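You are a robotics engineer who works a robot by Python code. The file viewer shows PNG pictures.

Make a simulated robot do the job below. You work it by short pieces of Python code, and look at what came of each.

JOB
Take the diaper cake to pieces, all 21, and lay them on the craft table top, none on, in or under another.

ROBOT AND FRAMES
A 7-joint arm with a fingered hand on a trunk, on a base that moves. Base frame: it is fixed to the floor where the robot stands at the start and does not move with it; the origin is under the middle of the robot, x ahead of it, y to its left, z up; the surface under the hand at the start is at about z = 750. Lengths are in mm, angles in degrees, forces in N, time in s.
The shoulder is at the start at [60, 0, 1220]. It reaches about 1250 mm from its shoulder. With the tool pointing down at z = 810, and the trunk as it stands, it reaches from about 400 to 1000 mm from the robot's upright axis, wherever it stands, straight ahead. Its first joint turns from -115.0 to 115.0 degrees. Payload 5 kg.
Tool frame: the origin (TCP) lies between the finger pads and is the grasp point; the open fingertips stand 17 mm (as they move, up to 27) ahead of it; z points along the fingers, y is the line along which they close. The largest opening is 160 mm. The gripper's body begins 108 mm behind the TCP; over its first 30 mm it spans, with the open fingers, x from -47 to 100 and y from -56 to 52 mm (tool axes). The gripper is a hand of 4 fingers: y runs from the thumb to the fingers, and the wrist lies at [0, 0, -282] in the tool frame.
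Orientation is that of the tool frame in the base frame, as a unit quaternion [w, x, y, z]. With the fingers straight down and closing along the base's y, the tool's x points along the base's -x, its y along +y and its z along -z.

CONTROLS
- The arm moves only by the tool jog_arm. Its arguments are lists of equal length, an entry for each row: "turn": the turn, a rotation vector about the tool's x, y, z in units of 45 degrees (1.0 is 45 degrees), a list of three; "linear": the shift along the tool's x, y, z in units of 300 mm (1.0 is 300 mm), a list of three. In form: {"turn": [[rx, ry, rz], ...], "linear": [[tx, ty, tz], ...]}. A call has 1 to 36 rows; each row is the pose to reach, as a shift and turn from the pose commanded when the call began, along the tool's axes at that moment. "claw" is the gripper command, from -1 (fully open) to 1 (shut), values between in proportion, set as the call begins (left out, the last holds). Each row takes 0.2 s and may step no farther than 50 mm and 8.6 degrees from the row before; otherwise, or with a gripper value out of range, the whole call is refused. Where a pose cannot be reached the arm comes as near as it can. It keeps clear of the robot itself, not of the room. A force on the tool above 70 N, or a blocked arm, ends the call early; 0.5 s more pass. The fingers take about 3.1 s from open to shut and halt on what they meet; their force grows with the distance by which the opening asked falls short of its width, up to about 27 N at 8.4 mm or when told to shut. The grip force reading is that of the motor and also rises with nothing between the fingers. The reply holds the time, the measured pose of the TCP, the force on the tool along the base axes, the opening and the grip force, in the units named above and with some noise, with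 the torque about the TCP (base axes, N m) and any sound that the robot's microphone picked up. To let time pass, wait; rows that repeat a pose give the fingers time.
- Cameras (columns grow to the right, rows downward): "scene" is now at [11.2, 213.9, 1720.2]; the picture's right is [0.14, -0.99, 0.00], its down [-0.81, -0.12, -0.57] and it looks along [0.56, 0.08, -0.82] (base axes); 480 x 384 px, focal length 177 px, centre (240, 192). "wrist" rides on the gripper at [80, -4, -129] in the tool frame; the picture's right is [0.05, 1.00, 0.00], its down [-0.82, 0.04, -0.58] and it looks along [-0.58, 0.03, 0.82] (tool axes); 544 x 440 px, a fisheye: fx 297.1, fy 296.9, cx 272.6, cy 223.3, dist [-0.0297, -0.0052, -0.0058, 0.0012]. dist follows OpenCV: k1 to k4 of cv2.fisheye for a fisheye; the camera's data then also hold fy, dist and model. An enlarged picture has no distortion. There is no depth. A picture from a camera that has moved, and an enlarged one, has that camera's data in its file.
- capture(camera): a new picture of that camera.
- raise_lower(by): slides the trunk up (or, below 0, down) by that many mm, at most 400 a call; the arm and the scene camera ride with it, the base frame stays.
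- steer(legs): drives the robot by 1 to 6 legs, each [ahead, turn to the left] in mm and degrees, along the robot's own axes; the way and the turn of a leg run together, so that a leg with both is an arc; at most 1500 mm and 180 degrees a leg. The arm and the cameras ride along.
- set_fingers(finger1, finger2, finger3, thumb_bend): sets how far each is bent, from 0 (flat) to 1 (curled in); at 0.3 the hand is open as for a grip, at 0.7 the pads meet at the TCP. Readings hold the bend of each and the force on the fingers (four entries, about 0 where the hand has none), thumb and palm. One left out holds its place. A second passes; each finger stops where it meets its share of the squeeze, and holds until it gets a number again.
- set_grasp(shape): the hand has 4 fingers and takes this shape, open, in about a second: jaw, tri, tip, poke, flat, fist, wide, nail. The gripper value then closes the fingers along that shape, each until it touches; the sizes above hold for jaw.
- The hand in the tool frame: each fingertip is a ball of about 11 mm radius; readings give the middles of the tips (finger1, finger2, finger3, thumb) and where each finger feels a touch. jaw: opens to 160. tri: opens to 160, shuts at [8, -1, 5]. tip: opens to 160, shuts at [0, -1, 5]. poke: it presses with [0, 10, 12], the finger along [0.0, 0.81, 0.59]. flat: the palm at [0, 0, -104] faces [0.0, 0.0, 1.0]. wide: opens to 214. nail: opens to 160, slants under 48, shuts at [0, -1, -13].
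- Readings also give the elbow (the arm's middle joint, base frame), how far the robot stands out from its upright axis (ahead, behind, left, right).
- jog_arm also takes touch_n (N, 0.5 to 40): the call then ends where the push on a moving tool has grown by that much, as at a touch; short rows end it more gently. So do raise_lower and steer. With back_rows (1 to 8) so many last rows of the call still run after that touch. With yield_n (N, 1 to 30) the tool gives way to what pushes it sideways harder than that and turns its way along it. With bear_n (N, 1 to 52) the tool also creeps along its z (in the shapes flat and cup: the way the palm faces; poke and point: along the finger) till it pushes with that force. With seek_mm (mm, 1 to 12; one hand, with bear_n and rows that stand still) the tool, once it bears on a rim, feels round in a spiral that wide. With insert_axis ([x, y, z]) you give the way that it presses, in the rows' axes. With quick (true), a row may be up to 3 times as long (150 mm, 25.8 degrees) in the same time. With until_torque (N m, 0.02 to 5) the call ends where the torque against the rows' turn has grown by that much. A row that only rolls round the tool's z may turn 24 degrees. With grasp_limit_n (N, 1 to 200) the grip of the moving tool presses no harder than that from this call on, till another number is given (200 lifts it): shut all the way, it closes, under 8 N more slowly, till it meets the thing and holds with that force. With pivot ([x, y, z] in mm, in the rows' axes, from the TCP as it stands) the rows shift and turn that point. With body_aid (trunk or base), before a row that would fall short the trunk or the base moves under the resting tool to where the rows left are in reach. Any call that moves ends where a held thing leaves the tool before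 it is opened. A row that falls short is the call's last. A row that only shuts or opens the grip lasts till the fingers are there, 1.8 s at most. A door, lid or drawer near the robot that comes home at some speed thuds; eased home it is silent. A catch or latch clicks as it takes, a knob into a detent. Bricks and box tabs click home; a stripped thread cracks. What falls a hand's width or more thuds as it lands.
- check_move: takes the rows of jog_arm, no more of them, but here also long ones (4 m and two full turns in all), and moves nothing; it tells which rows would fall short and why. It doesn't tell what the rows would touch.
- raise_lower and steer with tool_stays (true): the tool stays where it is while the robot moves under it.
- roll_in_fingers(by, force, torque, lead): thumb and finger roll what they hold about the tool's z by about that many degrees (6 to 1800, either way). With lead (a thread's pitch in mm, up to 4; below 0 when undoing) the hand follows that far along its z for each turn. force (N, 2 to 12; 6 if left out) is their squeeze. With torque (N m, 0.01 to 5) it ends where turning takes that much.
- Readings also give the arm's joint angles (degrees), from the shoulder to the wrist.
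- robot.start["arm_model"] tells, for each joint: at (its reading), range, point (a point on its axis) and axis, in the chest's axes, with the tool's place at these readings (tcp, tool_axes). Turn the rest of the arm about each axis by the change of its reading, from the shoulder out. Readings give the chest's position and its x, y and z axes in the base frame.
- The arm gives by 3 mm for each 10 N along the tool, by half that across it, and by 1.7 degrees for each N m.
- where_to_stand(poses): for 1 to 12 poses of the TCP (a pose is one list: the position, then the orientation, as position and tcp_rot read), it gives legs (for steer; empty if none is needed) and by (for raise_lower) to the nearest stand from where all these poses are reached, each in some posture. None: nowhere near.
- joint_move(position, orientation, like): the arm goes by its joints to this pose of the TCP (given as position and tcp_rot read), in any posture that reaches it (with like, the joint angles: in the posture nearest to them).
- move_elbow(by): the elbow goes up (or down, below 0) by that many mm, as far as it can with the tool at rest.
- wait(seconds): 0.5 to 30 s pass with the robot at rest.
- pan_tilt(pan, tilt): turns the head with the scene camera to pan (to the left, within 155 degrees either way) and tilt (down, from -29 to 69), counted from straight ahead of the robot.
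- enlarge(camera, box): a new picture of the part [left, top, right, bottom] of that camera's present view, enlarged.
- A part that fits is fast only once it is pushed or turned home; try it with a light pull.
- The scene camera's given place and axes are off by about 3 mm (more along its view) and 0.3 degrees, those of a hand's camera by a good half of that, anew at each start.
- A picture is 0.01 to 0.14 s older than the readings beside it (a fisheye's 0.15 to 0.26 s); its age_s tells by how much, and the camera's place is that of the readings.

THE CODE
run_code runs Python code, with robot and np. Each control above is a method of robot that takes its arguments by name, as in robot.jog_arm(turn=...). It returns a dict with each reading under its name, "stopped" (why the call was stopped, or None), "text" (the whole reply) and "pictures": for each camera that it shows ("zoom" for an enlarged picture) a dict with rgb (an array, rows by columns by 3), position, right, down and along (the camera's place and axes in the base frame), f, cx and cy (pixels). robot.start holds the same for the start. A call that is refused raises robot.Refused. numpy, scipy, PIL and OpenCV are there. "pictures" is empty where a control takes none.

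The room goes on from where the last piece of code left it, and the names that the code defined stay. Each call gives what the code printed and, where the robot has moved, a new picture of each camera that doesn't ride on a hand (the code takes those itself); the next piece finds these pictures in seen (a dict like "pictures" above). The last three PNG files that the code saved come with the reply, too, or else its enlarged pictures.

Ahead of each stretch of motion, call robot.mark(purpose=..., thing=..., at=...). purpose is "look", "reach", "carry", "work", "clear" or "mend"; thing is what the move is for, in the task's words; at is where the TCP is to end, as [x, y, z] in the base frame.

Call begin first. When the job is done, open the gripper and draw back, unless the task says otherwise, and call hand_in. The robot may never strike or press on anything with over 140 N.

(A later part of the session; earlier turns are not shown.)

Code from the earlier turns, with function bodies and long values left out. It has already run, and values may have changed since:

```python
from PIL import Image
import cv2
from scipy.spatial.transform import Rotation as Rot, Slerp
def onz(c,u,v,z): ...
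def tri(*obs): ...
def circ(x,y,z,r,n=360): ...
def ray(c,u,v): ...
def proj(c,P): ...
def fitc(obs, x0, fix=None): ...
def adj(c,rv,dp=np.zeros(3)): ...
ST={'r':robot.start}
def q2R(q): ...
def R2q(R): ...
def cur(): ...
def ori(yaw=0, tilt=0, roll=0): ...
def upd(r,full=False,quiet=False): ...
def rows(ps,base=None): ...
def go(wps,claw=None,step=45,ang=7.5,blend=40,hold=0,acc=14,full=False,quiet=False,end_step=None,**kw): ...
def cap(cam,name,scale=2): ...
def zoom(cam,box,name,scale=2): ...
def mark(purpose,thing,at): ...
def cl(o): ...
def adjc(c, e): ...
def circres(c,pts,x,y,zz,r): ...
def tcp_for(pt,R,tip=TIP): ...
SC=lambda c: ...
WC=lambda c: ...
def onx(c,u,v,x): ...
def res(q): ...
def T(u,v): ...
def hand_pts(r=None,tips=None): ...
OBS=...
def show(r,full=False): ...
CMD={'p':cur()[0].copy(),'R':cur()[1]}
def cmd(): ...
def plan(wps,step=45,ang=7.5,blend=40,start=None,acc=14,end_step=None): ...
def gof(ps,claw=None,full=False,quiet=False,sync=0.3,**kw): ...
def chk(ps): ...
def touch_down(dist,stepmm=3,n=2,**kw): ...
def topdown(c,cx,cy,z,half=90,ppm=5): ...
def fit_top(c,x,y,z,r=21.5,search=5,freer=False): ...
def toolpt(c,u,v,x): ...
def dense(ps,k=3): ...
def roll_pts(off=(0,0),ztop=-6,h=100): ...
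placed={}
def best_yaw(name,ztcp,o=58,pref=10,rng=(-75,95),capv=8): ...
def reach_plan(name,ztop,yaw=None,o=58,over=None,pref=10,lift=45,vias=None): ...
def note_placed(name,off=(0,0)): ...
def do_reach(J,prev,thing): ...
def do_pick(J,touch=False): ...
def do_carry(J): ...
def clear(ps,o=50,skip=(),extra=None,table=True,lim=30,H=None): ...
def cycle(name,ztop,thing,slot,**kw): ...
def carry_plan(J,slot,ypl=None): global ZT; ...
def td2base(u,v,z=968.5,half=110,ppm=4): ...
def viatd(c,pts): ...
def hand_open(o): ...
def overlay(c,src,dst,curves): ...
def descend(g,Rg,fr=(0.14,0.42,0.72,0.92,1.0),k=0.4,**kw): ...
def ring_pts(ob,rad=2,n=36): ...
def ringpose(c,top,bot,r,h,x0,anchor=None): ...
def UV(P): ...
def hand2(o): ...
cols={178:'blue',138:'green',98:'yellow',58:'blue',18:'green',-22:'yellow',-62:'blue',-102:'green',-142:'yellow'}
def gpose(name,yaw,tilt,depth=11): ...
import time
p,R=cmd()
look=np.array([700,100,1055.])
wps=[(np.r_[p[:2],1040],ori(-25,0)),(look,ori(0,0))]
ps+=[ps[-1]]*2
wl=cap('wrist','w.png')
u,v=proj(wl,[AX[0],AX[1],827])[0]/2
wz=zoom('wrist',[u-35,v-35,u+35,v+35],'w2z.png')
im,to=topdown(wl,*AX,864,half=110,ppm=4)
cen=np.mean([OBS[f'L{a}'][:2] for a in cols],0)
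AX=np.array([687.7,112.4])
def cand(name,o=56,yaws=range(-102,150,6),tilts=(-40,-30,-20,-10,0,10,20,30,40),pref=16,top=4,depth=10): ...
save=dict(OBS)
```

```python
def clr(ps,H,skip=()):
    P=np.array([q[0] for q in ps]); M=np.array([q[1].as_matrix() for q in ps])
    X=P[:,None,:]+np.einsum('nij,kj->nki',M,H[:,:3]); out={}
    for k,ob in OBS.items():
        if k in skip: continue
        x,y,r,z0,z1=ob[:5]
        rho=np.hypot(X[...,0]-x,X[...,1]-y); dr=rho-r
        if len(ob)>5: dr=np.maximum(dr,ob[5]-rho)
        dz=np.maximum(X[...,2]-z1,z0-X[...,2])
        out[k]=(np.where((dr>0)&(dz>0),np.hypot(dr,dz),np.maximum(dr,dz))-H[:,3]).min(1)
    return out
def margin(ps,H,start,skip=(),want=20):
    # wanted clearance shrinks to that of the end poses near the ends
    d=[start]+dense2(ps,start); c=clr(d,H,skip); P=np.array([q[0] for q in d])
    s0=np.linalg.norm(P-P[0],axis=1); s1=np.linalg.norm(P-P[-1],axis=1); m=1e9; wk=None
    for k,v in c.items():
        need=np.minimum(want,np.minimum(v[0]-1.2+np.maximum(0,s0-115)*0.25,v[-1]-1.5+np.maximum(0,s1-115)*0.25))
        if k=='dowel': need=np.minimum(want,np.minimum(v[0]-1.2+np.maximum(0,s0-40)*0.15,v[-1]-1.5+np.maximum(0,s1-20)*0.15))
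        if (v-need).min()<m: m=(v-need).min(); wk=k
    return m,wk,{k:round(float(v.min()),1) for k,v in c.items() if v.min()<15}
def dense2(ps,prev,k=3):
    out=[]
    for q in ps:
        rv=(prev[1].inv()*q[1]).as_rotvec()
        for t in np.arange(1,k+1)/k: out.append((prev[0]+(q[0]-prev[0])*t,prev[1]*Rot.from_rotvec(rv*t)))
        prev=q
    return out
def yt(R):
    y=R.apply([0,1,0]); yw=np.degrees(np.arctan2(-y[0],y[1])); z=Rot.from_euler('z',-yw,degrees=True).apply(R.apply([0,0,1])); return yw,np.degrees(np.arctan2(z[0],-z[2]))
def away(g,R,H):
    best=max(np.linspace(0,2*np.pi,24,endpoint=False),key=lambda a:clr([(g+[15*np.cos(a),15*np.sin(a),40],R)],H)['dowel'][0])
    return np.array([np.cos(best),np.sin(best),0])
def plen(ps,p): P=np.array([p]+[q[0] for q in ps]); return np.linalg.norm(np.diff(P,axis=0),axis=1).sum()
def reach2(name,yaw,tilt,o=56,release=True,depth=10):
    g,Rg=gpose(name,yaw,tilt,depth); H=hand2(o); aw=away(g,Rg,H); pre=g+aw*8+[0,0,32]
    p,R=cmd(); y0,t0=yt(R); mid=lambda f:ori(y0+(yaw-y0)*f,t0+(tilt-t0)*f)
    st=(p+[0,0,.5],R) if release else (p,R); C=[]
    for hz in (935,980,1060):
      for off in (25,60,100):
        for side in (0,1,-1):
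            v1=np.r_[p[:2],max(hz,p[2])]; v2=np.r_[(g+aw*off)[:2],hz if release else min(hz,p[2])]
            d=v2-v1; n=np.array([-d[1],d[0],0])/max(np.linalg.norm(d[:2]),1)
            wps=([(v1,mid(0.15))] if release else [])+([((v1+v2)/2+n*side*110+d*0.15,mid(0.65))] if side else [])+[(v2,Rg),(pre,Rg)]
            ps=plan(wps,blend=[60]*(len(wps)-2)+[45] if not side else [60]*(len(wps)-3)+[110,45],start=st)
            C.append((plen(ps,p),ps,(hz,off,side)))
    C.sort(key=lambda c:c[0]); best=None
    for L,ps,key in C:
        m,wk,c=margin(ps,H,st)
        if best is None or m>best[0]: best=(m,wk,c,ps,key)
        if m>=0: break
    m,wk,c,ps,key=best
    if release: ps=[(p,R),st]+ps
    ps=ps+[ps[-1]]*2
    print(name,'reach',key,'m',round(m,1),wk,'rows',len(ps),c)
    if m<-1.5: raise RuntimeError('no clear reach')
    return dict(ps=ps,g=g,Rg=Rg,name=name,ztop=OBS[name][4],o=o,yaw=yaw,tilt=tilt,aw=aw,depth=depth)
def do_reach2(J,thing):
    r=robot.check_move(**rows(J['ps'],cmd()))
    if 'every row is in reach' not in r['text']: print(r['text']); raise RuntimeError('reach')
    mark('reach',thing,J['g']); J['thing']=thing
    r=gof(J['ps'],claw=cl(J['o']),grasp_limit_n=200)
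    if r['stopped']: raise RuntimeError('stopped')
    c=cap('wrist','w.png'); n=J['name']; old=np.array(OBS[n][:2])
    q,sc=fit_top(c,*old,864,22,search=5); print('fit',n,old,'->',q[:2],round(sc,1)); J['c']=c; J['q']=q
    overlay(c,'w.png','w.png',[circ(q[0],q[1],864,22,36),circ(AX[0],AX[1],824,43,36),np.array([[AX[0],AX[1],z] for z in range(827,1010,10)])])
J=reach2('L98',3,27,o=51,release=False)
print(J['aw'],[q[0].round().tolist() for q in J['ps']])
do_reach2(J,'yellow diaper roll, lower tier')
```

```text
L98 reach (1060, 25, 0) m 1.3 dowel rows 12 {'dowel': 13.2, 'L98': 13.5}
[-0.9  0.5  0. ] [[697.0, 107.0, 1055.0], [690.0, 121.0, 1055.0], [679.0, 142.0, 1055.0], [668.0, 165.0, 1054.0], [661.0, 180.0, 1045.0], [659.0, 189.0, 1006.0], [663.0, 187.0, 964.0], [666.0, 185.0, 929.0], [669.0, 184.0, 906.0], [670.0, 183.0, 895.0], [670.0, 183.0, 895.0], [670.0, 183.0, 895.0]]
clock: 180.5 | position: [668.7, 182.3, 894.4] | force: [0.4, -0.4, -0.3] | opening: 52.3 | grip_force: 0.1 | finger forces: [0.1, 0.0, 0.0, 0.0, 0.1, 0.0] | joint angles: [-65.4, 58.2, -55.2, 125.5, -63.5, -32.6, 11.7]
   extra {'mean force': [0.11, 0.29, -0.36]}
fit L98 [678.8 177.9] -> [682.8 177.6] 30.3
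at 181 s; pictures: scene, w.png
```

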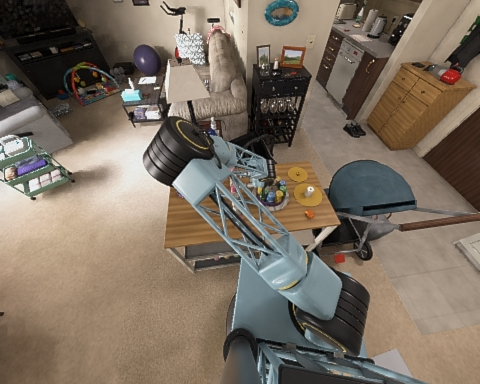

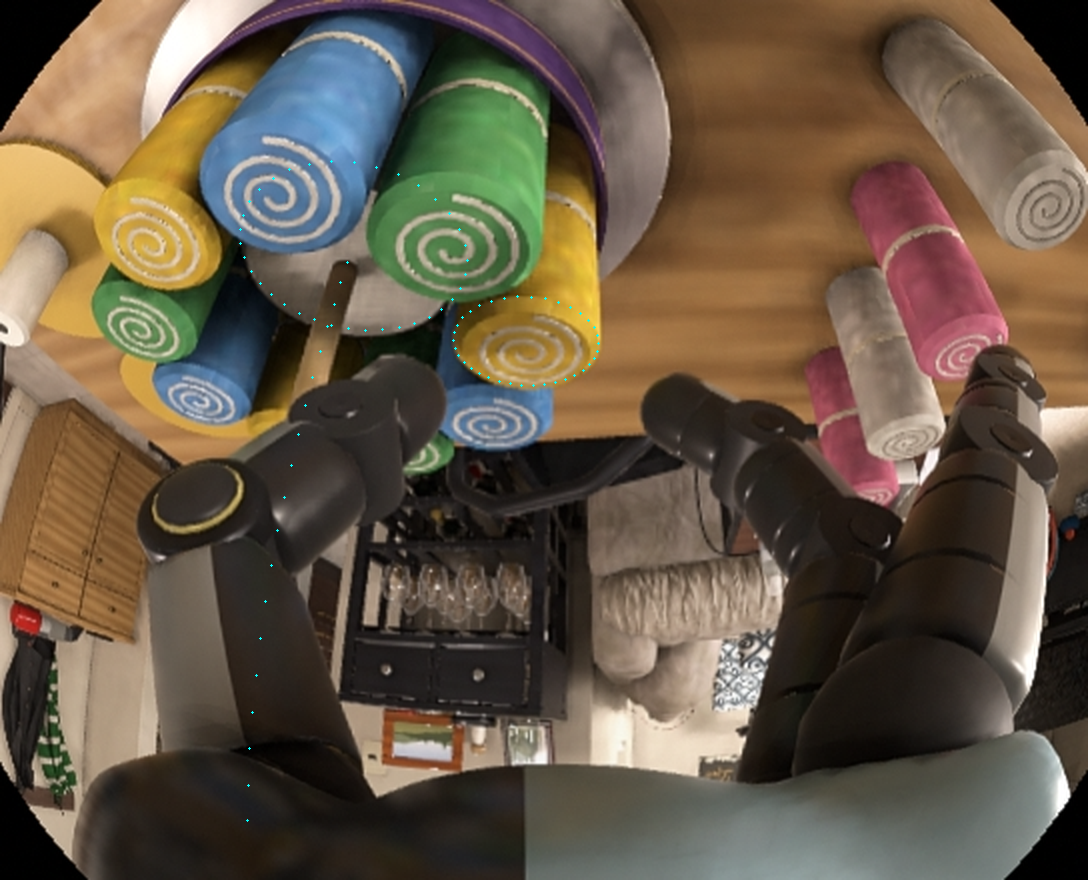

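```python
for zz in (864,866,868):
    print(zz,[(fit_top(wl,*OBS[n][:2],zz,22)[0][:2].round(1).tolist(),fit_top(J['c'],*OBS[n][:2],zz,22)[0][:2].round(1).tolist()) for n in ('L98','L138','L178')])
```

```text
864 [([678.8, 179.1], [682.8, 177.6]), ([638.7, 158.2], [642.0, 156.2]), ([621.5, 115.8], [624.5, 113.3])]
866 [([678.3, 178.6], [680.6, 177.4]), ([638.7, 157.7], [640.0, 156.4]), ([621.5, 115.6], [623.0, 114.6])]
868 [([678.1, 178.1], [678.3, 177.4]), ([638.7, 157.4], [638.2, 156.7]), ([621.3, 115.8], [621.3, 115.3])]
at 181 s; pictures: none, as the robot has not moved
```

```python
ZE=867.
for a in cols: o_=OBS[f'L{a}']; OBS[f'L{a}']=(o_[0],o_[1],22,769,870.5)
J['q']=fit_top(J['c'],*OBS['L98'][:2],ZE,22)[0]; J['q'][0]=678.9; print(J['q'])
def do_pick2(J,touch=False):
    n=J['name']; q=J['q']; Rg=J['Rg']
    OBS[n]=(q[0],q[1])+tuple(OBS[n][2:]); g,_=gpose(n,J['yaw'],J['tilt'],J['depth'])
    p,R=cmd(); pm,_=cur(); gc=g+0.4*(p-pm)
    fr=[0.14,0.4,0.68,0.9,1.0]
    ps=[(np.r_[p[:2]+(gc-p)[:2]*min(1,1.6*f),p[2]+(gc[2]-p[2])*f],Rg) for f in fr]
    r=gof(ps,quiet=True,sync=0,**({'touch_n':4} if touch else {}))
    if r['stopped'] or np.linalg.norm(r['force'])>3.5: show(r); raise RuntimeError('descent met something')
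    if 'touch' in r: print('   brush',r['touch'],r['finger forces'])
    p,R=cmd(); e=g-cur()[0]; e[2]=0
    r=gof([(p+(0.7*e if np.linalg.norm(e)>1.5 else 0),R)]*4,claw=1,grasp_limit_n=10,sync=0.3)
    if not(35<r['opening']<47 and r['finger forces'][1]>2 and r['finger forces'][4]>2): raise RuntimeError('grip odd')
    ob=OBS.pop(n); p,R=cur(); J['ob']=ob
    X=np.array([[ob[0]+14*np.cos(a),ob[1]+14*np.sin(a),z] for z in np.linspace(ob[3]+8,ob[4]-8,7) for a in np.linspace(0,2*np.pi,8,endpoint=False)])
    J['ex']=np.c_[R.inv().apply(X-p),np.full(len(X),8.)]; J['foot']=R.inv().apply(np.array([ob[0],ob[1],ob[3]])-p)
def carry2(J,slot,ypl=None,extra=0):
    p,R=cmd(); ypl=float(np.clip(J['yaw'],-5,40)) if ypl is None else ypl
    Rp=ori(ypl,J['tilt']); xy=T(*slot); zt=750.5+float(np.interp(np.linalg.norm(xy),[700,900],[0,2.5]))
    pl=np.r_[xy,zt]-Rp.apply(J['foot']); end=pl+[0,0,8+extra]; H=np.vstack([hand2(40),J['ex']]); C=[]
    mid=lambda f:ori(J['yaw']+(ypl-J['yaw'])*f,J['tilt'])
    for L in (85,125,150,180,290):
      for b in sorted({min(L-42,100),30},reverse=True):
        for side,rr in ((0,0),(1,130),(-1,130),(1,200),(-1,200)):
            hz=max(pl[2]+150,p[2]+L-30) if L<200 else pl[2]+200
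            v1=p+[0,0,L]; v3=np.r_[pl[:2],hz]; d=v3-v1; d[2]=0; n=np.array([-d[1],d[0],0])/np.linalg.norm(d)
            wps=[(v1,R)]+([(np.r_[(np.r_[AX,0]+n*side*rr)[:2],max(v1[2],hz)+5],mid(0.3))] if side else [])+[(v3,Rp),(end,Rp)]
            ps=plan(wps,step=44,blend=[b]+([130] if side else [])+[55],acc=11)
            C.append((plen(ps,p),ps,(L,b,side,rr)))
    C.sort(key=lambda c:c[0]); best=None
    for _,ps,key in C:
        m,wk,c=margin(ps,H,(p,R),skip=('plate',),want=16)
        if best is None or m>best[0]: best=(m,wk,c,ps,key)
        if m>=0: break
    m,wk,c,ps,key=best; print('carry',key,'m',round(m,1),wk,'rows',len(ps),c)
    if m<-1.5: raise RuntimeError('no clear carry')
    J['cps']=ps; J['pl']=pl; J['xy']=xy
def do_carry2(J,tol=4):
    r=robot.check_move(**rows(J['cps'],cmd()))
    if 'every row is in reach' not in r['text']: print(r['text']); raise RuntimeError('reach')
    mark('carry',J['thing'],J['pl'])
    r=gof(J['cps'])
    if r['stopped'] or not(35<r['opening']<47): raise RuntimeError('carry odd')
    r=touch_down(cur()[0][2]-J['pl'][2]+6,stepmm=2.7,n=1.7)
    print('touch at',r['position'][2],'expected',J['pl'][2].round(1))
    p,R=cur(); c=p+R.apply(J['foot']); OBS['P'+J['name']]=(c[0],c[1],22,750,852); placed[J['name']]=c[:2]
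    if not r['stopped'] or abs(r['position'][2]-J['pl'][2])>tol: raise RuntimeError('set-down odd')
do_pick2(J,touch=True)
wa=cap('wrist','w.png')
carry2(J,(335,450),extra=2)
```

```text
[678.9 177.4  22. ]
clock: 184.1 | position: [676.1, 179.5, 866.5] | force: [0.0, 0.3, 0.1] | opening: 39.9 | grip_force: 10.3 | finger forces: [0.0, 8.7, 0.0, 0.1, 8.8, 0.0] | joint angles: [-63.8, 61.8, -53.7, 123.8, -59.7, -34.0, 9.6]
   extra {'mean force': [-0.21, 0.01, 0.08], 'touch': [None, [-1.2, 21.7, 5.3], None, [1.4, -21.0, 2.6]]}
carry (85, 43, 0, 0) m -1.6 dowel rows 15 {'dowel': 8.2, 'lring': 2.5, 'lcore': 0.2, 'L138': 2.5, 'L58': 0.6}
Traceback (most recent call last):
  File "code69", line 52, in <module>
    carry2(J,(335,450),extra=2)
    ~~~~~~^^^^^^^^^^^^^^^^^^^^^
  File "code69", line 38, in carry2
    if m<-1.5: raise RuntimeError('no clear carry')
               ^^^^^^^^^^^^^^^^^^^^^^^^^^^^^^^^^^^^
RuntimeError: no clear carry
at 184 s; pictures: scene, w.png
```

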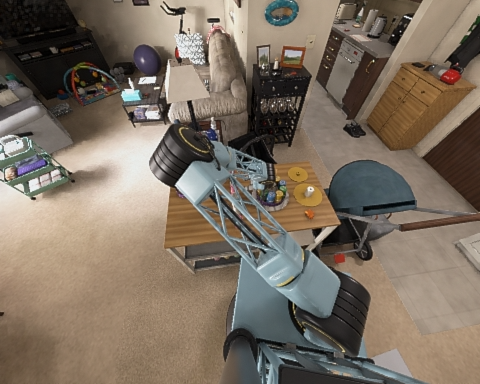

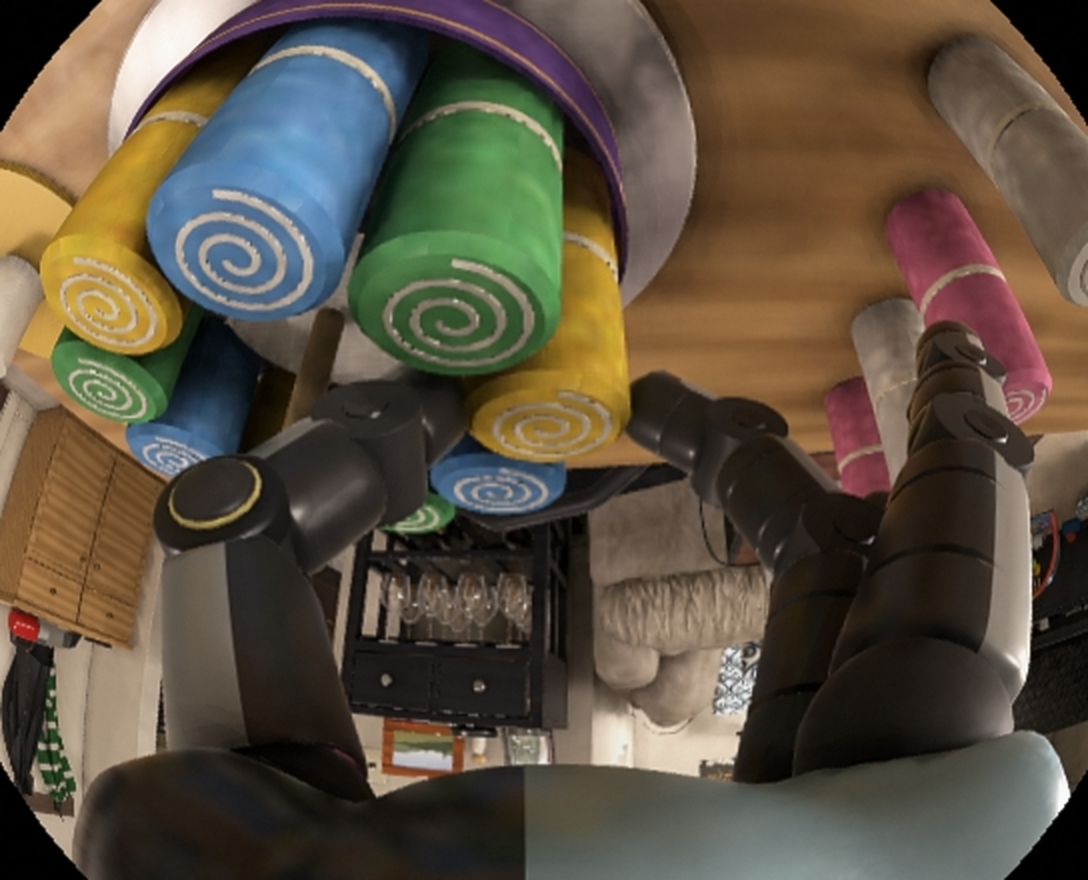

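```python
def margin(ps,H,start,skip=(),want=20):
    d=[start]+dense2(ps,start); c=clr(d,H,skip); P=np.array([q[0] for q in d])
    s0=np.linalg.norm((P-P[0])[:,:2],axis=1); s1=np.linalg.norm((P-P[-1])[:,:2],axis=1); m=1e9; wk=None
    for k,v in c.items():
        need=np.minimum(want,np.minimum(v[0]-1.2+np.maximum(0,s0-8)*0.25,v[-1]-1.5+np.maximum(0,s1-8)*0.25))
        if k=='lring' and v[0]<8: need=np.where(s0>3,np.maximum(need,7),need)
        if (v-need).min()<m: m=(v-need).min(); wk=k
    return m,wk,{k:round(float(v.min()),1) for k,v in c.items() if v.min()<15}
carry2(J,(335,450),extra=2); print([q[0].round().tolist() for q in J['cps']])
do_carry2(J,tol=5)
wa=cap('wrist','w.png')
```

```text
carry (85, 43, 0, 0) m 0.3 L58 rows 15 {'dowel': 8.2, 'lring': 2.5, 'lcore': 0.2, 'L138': 2.5, 'L58': 0.6}
[[677.0, 179.0, 876.0], [677.0, 179.0, 898.0], [678.0, 183.0, 930.0], [688.0, 212.0, 956.0], [702.0, 253.0, 963.0], [716.0, 293.0, 969.0], [730.0, 334.0, 976.0], [744.0, 375.0, 983.0], [758.0, 416.0, 989.0], [772.0, 457.0, 992.0], [780.0, 482.0, 961.0], [781.0, 484.0, 921.0], [781.0, 484.0, 890.0], [781.0, 484.0, 870.0], [781.0, 484.0, 861.0]]
clock: 187.7 | position: [779.3, 483.6, 871.8] | force: [-0.1, 0.2, -0.2] | opening: 19.8 | grip_force: 0.1 | finger forces: [0.1, 0.0, 0.1, 0.0, 0.0, 0.0] | joint angles: [-72.7, 74.3, -57.9, 85.0, -106.9, -34.2, 81.9]
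   extra {'STOP': 'stopped in row 15: the held thing left the tool; the commanded pose is now the measured one'}
Traceback (most recent call last):
  File "code70", line 10, in <module>
    do_carry2(J,tol=5)
    ~~~~~~~~~^^^^^^^^^
  File "code69", line 45, in do_carry2
    if r['stopped'] or not(35<r['opening']<47): raise RuntimeError('carry odd')
                                                ^^^^^^^^^^^^^^^^^^^^^^^^^^^^^^^
RuntimeError: carry odd
at 188 s; pictures: scene
```

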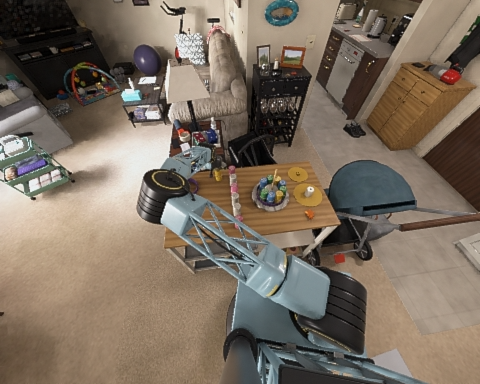

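```python
print(ST['r']['text'][-500:])
wa=cap('wrist','w.png')
s12=zoom('scene',[180,145,255,205],'s.png')
```

```text
ngles: [-72.7, 74.3, -57.9, 85.0, -106.9, -34.2, 81.9]
elbow: [240.2, 454.1, 1333.8]
joints allow a turn about the tool's z of: [90.0, -290.0]
trunk travel left (down, up): [-576.0, 414.0]
robot x, y, heading: [4.6, 2.8, 0.0]
stands out: [810.0, 310.0, 624.0, 350.0]
chest position: [-0.7, 1.1, 1220.5]
chest axes: [[1.0, 0.0, -0.0001], [0.0, 1.0, -0.0003], [0.0001, 0.0003, 1.0]]
head pan, tilt: [8.2, 55.2]
stopped in row 15: the held thing left the tool; the commanded pose is now the measured one
at 188 s; pictures: w.png, s.png
```

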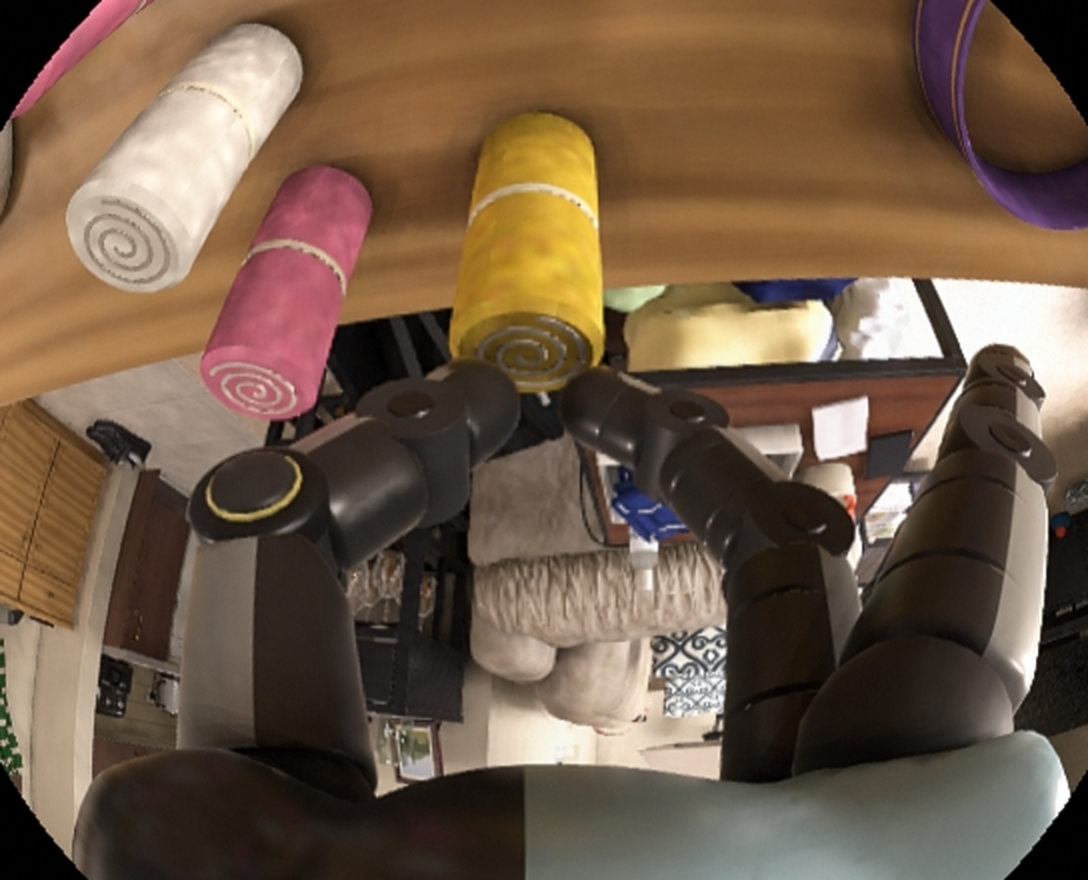

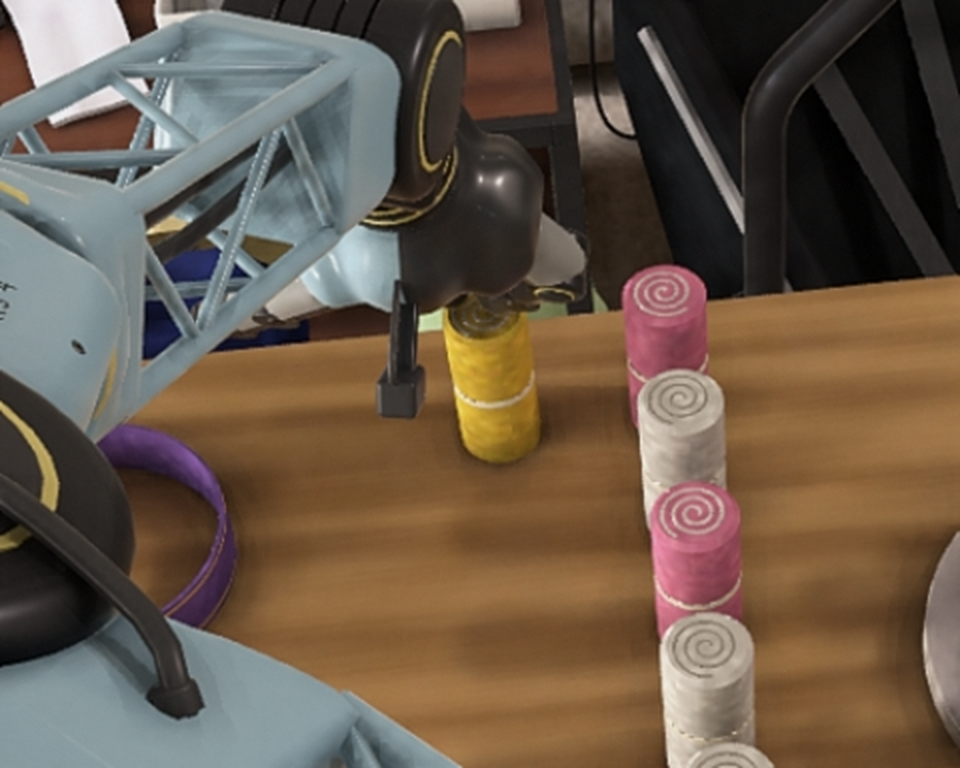

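```python
CMD['p'],CMD['R']=cur()[0].copy(),cur()[1]
q,sc=fit_top(wa,782,483,848,22,search=9); print(q,sc,UV(q)); OBS['PL98']=(q[0],q[1],22,750,852); placed['L98']=q[:2]
for a in cols:
    if f'L{a}' in OBS: o_=OBS[f'L{a}']; OBS[f'L{a}']=(o_[0],o_[1],22,769,870)
def cand(name,o=56,yaws=range(-102,175,6),tilts=(-30,-20,-12,-6,0,6,12,20,30),pref=16,top=4,depth=15):
    res=[]; Ho=hand2(o); Hc=hand2(42)
    for yw in yaws:
        for t in tilts:
            g,R=gpose(name,yw,t,depth)
            c=clr([(g,R),(g+[0,0,20],R),(g+[0,0,45],R)],Ho,skip=(name,))
            if min(v.min() for v in c.values())<0: continue
            c2=clr([(g,R)],Hc,skip=(name,))
            dw=min(c['dowel'].min(),c2['dowel'].min()); m=min(min(v.min() for k,v in c.items() if k!='dowel'),min(v.min() for k,v in c2.items() if k!='dowel'))
            res.append((round(float(min(m,7,dw*0.65)-0.012*abs(yw-pref)-0.06*abs(t)),2),yw,t,round(float(m),1),round(float(dw),1)))
    res.sort(reverse=True); return res[:top]
save=dict(OBS)
for order in ([138,178,-142,-102,58,18,-62,-22],[58,18,-22,-62,-102,-142,178,138],[138,178,-142,-102,-62,-22,18,58]):
    OBS.clear(); OBS.update(save)
    for a in order:
        print(a,cand(f'L{a}',top=3)); del OBS[f'L{a}']
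    print()
OBS.clear(); OBS.update(save)
```

```text
[779.5 479.   22. ] 27.323736582863244 [336.4 445.1]
138 [(4.41, 66, -20, 6.2, 12.2), (2.92, 60, -20, 10.1, 7.2), (2.33, 60, -30, 4.7, 10.7)]
178 [(4.96, 126, -12, 13.2, 11.8), (4.89, 132, -12, 10.0, 15.3), (4.7, 108, -20, 16.9, 13.8)]
-142 [(6.02, -6, 12, 8.3, 19.1), (5.54, -6, 20, 8.4, 32.3), (4.94, -6, 30, 8.6, 33.1)]
-102 [(6.18, 24, 12, 13.8, 11.0), (6.11, 30, 12, 10.7, 16.2), (6.04, 36, 12, 7.5, 21.6)]
58 [(5.37, -84, 6, 7.0, 10.7), (5.25, 102, -12, 9.6, 18.1), (5.22, -72, 12, 13.4, 12.9)]
18 [(5.75, 60, -12, 8.8, 18.1), (5.68, 66, -12, 12.0, 13.8), (5.27, 60, -20, 8.9, 21.6)]
-62 [(5.68, 66, 12, 12.3, 12.9), (5.61, 72, 12, 9.2, 18.2), (5.27, 60, 20, 15.5, 17.0)]
-22 [(6.59, 12, -6, 18.0, 12.0), (6.26, 18, -12, 16.8, 16.7), (6.23, 12, -12, 18.0, 11.4)]

58 [(4.51, -48, 20, 7.8, 10.0), (3.0, -42, 30, 6.2, 8.5), (2.32, -54, 20, 4.4, 15.1)]
18 [(4.53, -90, 20, 16.9, 11.0), (4.46, -96, 20, 16.9, 16.2), (4.38, -102, 20, 16.9, 21.2)]
-22 [(6.18, 24, -12, 9.0, 15.2), (5.7, 24, -20, 9.5, 23.8), (5.44, 18, -12, 6.2, 16.7)]
-62 [(5.94, -12, -12, 12.5, 13.1), (5.87, -18, -12, 9.3, 18.4), (5.54, -6, -20, 15.7, 17.2)]
-102 [(5.44, -54, -12, 11.2, 15.1), (5.37, -60, -12, 8.0, 18.1), (5.1, -42, -20, 16.1, 12.9)]
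-142 [(5.54, 78, 12, 7.5, 22.2), (5.46, 84, 12, 10.8, 17.1), (5.39, 90, 12, 13.9, 12.3)]
178 [(5.97, 42, 12, 9.6, 18.5), (5.9, 48, 12, 12.8, 13.6), (5.82, 36, 6, 6.4, 11.3)]
138 [(6.38, -6, 6, 18.8, 12.5), (6.38, -36, 0, 27.8, 12.5), (6.3, -12, 6, 20.3, 15.1)]

138 [(4.41, 66, -20, 6.2, 12.2), (2.92, 60, -20, 10.1, 7.2), (2.33, 60, -30, 4.7, 10.7)]
178 [(4.96, 126, -12, 13.2, 11.8), (4.89, 132, -12, 10.0, 15.3), (4.7, 108, -20, 16.9, 13.8)]
-142 [(6.02, -6, 12, 8.3, 19.1), (5.54, -6, 20, 8.4, 32.3), (4.94, -6, 30, 8.6, 33.1)]
-102 [(6.18, 24, 12, 13.8, 11.0), (6.11, 30, 12, 10.7, 16.2), (6.04, 36, 12, 7.5, 21.6)]
-62 [(5.68, 66, 12, 12.3, 12.9), (5.61, 72, 12, 9.2, 18.2), (5.27, 60, 20, 15.5, 17.0)]
-22 [(5.3, -66, -12, 8.9, 11.8), (5.22, -72, -12, 12.1, 14.8), (5.18, 108, 12, 11.4, 14.8)]
18 [(5.73, -30, -12, 12.1, 15.7), (5.66, -36, -12, 15.2, 11.3), (5.56, -24, -12, 8.8, 10.4)]
58 [(6.23, 12, -12, 17.2, 14.6), (6.16, 6, -12, 17.0, 11.7), (5.78, 18, -20, 18.0, 14.6)]
at 188 s; pictures: none, as the robot has not moved
```

```python
def do_reach2(J,thing):
    r=robot.check_move(**rows(J['ps'],cmd()))
    if 'every row is in reach' not in r['text']: print(r['text']); raise RuntimeError('reach')
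    mark('reach',thing,J['g']); J['thing']=thing
    r=gof(J['ps'],claw=cl(J['o']),grasp_limit_n=200)
    if r['stopped']: raise RuntimeError('stopped')
    c=cap('wrist','w.png'); n=J['name']; old=np.array(OBS[n][:2])
    q,sc=fit_top(c,*old,ZE,22,search=5); print('fit',n,old,'->',q[:2],round(sc,1)); J['c']=c; J['q']=q
    overlay(c,'w.png','w.png',[circ(q[0],q[1],ZE,22,36),circ(AX[0],AX[1],824,43,36),np.array([[AX[0],AX[1],z] for z in range(827,1010,10)])])
J=reach2('L58',-48,20,depth=15)
do_reach2(J,'blue diaper roll, lower tier')
```

```text
L58 reach (935, 60, 0) m 1.2 PL98 rows 15 {'L58': 11.0, 'PL98': 9.9}
clock: 192.4 | position: [720.2, 177.8, 891.9] | force: [0.1, 1.1, -0.8] | opening: 55.7 | grip_force: 0.1 | finger forces: [0.1, 0.0, 0.0, 0.0, 0.1, 0.1] | joint angles: [-68.2, 73.8, -67.9, 105.6, -108.9, -46.3, 111.0]
   extra {'mean force': [-0.03, -0.26, -0.68]}
fit L58 [722.7 168. ] -> [721.2 169.7] 40.9
at 192 s; pictures: scene, w.png
```

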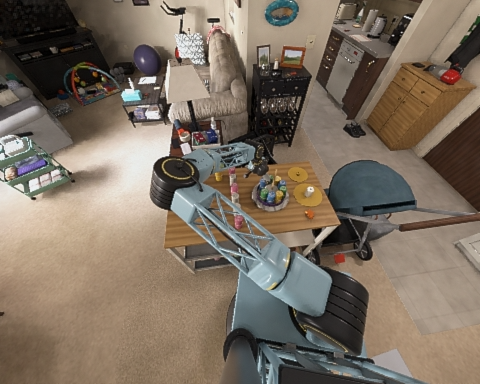

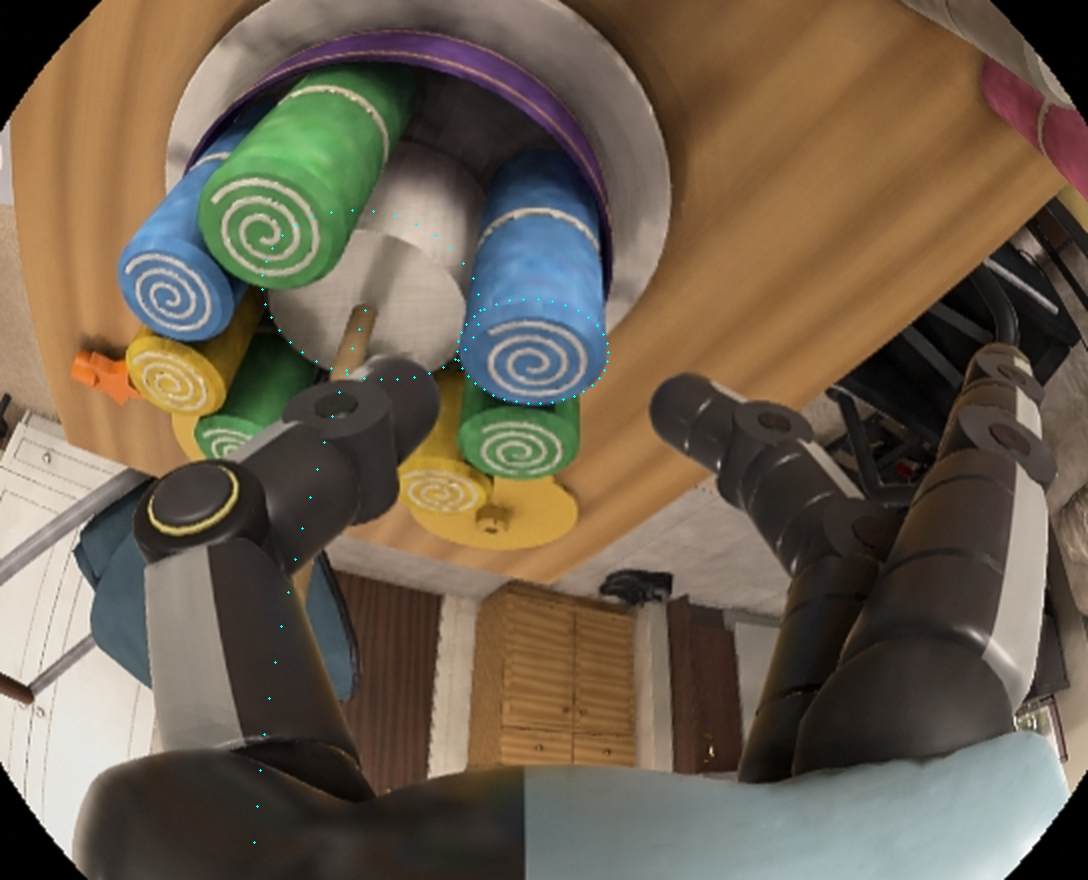

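```python
def fuse(J):
    old=np.array(OBS[J['name']][:2]); d=J['q'][:2]-old; a=np.array([np.cos(np.radians(J['yaw'])),np.sin(np.radians(J['yaw']))])
    J['q']=np.r_[old+d-0.5*a*(d@a),22]
_plan_c=plan
def carry3(J,slot,**k):
    global plan
    def slow(wps,step=45,acc=14,**kk): return _plan_c(wps,step=min(step,38),acc=min(acc,9),**kk)
    plan=slow
    try: carry2(J,slot,**k)
    finally: plan=_plan_c
fuse(J); do_pick2(J)
wg=cap('wrist','w2.png')
carry3(J,(335,372),extra=2); do_carry2(J,tol=5)
wa=cap('wrist','w.png')
```

```text
clock: 195.9 | position: [720.7, 171.8, 860.5] | force: [-0.2, -0.3, -0.1] | opening: 38.6 | grip_force: 10.3 | finger forces: [0.0, 9.1, 0.0, 0.0, 9.0, 0.1] | joint angles: [-66.8, 75.6, -65.5, 105.1, -106.4, -44.2, 109.7]
   extra {'mean force': [-0.13, 0.02, 0.04], 'touch': [None, [-1.3, 20.9, 6.8], None, [1.2, -21.1, 3.9]]}
carry (85, 43, 0, 0) m 1.2 dowel rows 17 {'dowel': 12.8, 'lring': 1.6, 'lcore': 1.5, 'L138': 10.2, 'L18': 2.4}
clock: 199.8 | position: [705.7, 460.1, 854.1] | force: [0.2, -0.6, -0.4] | opening: 38.5 | grip_force: 10.6 | finger forces: [0.1, 9.1, 0.0, 0.0, 9.1, 0.0] | joint angles: [-77.3, 73.4, -58.8, 92.4, -107.3, -39.4, 89.2]
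   extra {'touch': [None, [-0.8, 20.9, 7.3], None, [0.7, -22.1, 4.5]]}
clock: 201.7 | position: [705.9, 462.6, 841.4] | force: [-0.1, 0.4, -0.6] | opening: 38.5 | grip_force: 10.0 | finger forces: [0.1, 9.4, 0.1, 0.0, 9.3, 0.0] | joint angles: [-77.0, 74.3, -58.1, 91.8, -106.6, -38.8, 89.1]
   extra {'touch': [None, [-1.0, 21.5, 7.7], None, [1.1, -21.7, 4.3]], 'STOP': 'stopped in row 7: the force on the tool changed by as much as was asked; the commanded pose now lies on the ro'}
touch at 841.4 expected 843.8
at 202 s; pictures: scene, w2.png, w.png
```

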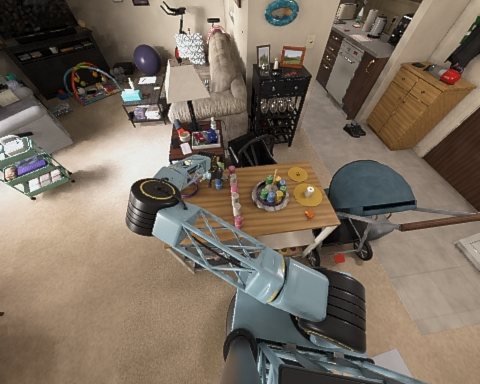

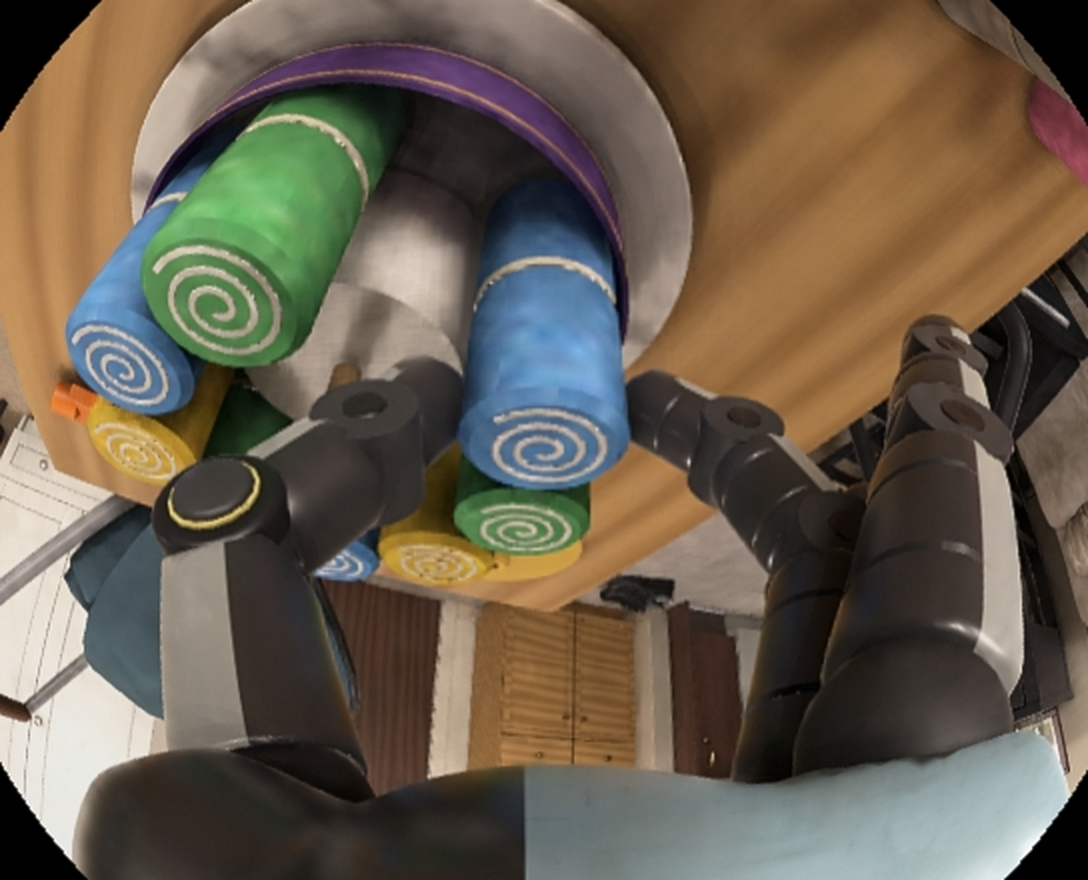

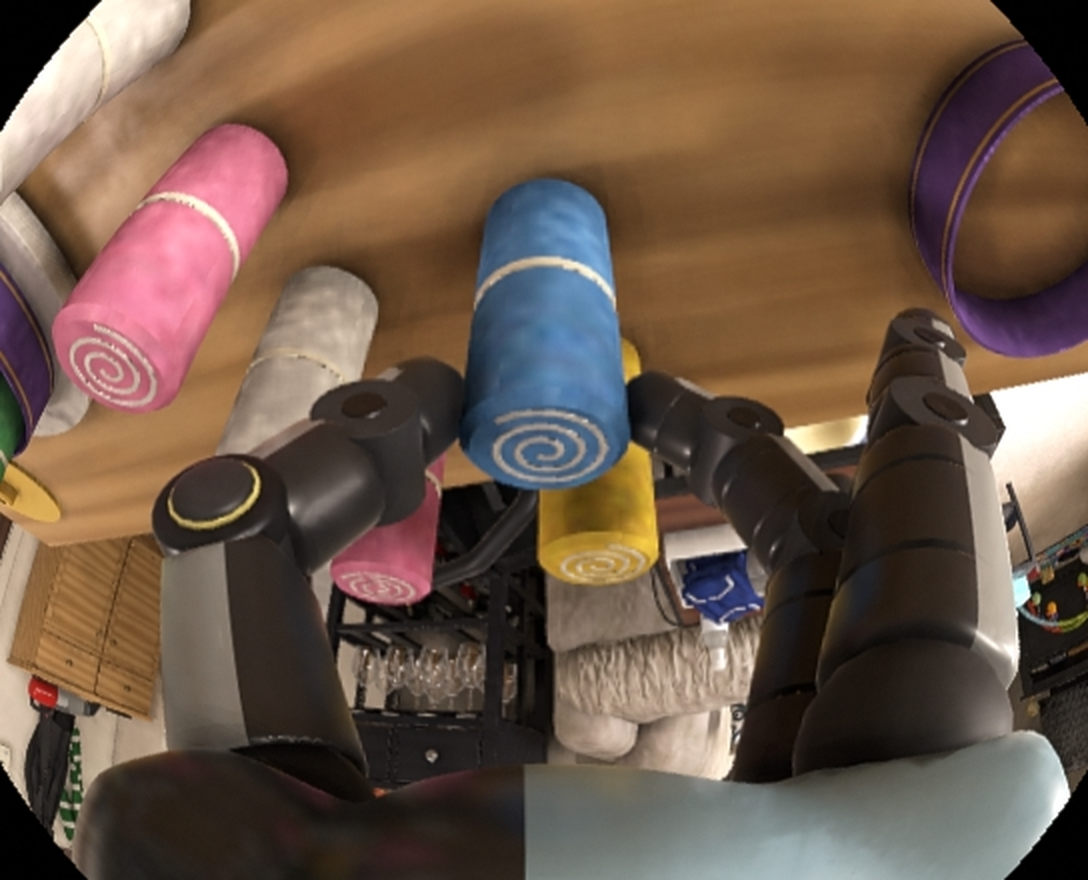

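```python
for a in cols:
    if f'L{a}' in OBS: o_=OBS[f'L{a}']; OBS[f'L{a}']=(o_[0],o_[1],22,770.5,870)
def cycle2(a,yaw,tilt,slot):
    global J
    J=reach2(f'L{a}',yaw,tilt,depth=15)
    do_reach2(J,f'{cols[a]} diaper roll, lower tier')
    if np.linalg.norm(J['q'][:2]-np.array(OBS[J['name']][:2]))>5: raise RuntimeError('roll not where expected')
    fuse(J); do_pick2(J); carry3(J,slot); do_carry2(J,tol=4.5)
    cap('wrist','w2.png')
for a in (138,18): print(a,cand(f'L{a}',top=4))
```

```text
138 [(5.39, 90, -12, 11.6, 15.0), (5.32, 96, -12, 8.3, 11.4), (5.2, 66, -20, 16.9, 12.2), (5.19, 84, -12, 14.7, 10.4)]
18 [(4.53, -90, 20, 16.9, 11.0), (4.46, -96, 20, 16.9, 16.2), (4.38, -102, 20, 16.9, 21.2), (3.93, -90, 30, 16.9, 14.6)]
at 202 s; pictures: none, as the robot has not moved
```

```python
cycle2(138,87,-13,(335,80))
for a in (178,18): print(a,cand(f'L{a}',top=4))
```

```text
L138 reach (935, 100, 0) m 1.2 PL58 rows 22 {'L138': 13.2, 'PL58': 3.6}
clock: 207.3 | position: [636.5, 166.3, 890.3] | force: [-0.8, 0.6, -0.8] | opening: 55.3 | grip_force: 0.0 | finger forces: [0.0, 0.0, 0.0, 0.0, 0.0, 0.0] | joint angles: [-57.8, 56.2, -48.6, 109.5, -136.7, -41.4, -10.3]
   extra {'mean force': [0.1, 0.06, -0.55]}
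fit L138 [638.7 156.7] -> [637.  157.4] 50.2
clock: 210.7 | position: [636.5, 159.0, 860.6] | force: [0.4, 0.1, 0.2] | opening: 37.5 | grip_force: 9.8 | finger forces: [0.0, 9.5, 0.1, 0.1, 9.7, 0.0] | joint angles: [-56.0, 58.3, -46.3, 109.5, -134.6, -38.8, -11.9]
   extra {'mean force': [0.0, -0.07, 0.12], 'touch': [None, [0.2, 19.4, 5.5], None, [0.5, -23.0, 3.6]]}
carry (85, 43, 0, 0) m 1.2 dowel rows 17 {'lring': -0.1, 'lcore': 2.6, 'L178': 1.6}
clock: 214.6 | position: [428.3, 380.1, 849.9] | force: [-0.1, -0.4, -0.3] | opening: 37.5 | grip_force: 10.4 | finger forces: [0.1, 9.5, 0.0, 0.1, 9.6, 0.1] | joint angles: [-85.3, 62.0, -52.0, 113.4, -119.6, -55.5, 46.3]
   extra {'touch': [None, [0.5, 20.3, 5.7], None, [0.4, -22.8, 4.3]]}
clock: 216.1 | position: [429.1, 379.5, 842.5] | force: [0.0, 0.9, -1.3] | opening: 38.6 | grip_force: 10.3 | finger forces: [0.0, 10.2, 0.0, 0.1, 10.2, 0.0] | joint angles: [-84.9, 62.6, -51.4, 113.1, -119.0, -55.1, 46.2]
   extra {'touch': [None, [-0.1, 20.0, 6.0], None, [-0.7, -22.9, 4.1]], 'STOP': 'stopped in row 5: the force on the tool changed by as much as was asked; the commanded pose now lies on the ro'}
touch at 842.5 expected 840.6
178 [(5.51, -48, 12, 9.4, 16.7), (5.03, -48, 20, 9.5, 29.7), (4.99, -42, 6, 6.0, 9.9), (4.96, 126, -12, 13.2, 11.8)]
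18 [(5.75, 60, -12, 8.8, 18.1), (5.27, 60, -20, 8.9, 21.6), (5.2, 66, -20, 7.8, 24.6), (4.85, 66, -12, 6.2, 13.8)]
at 216 s; pictures: scene, w.png, w2.png
```

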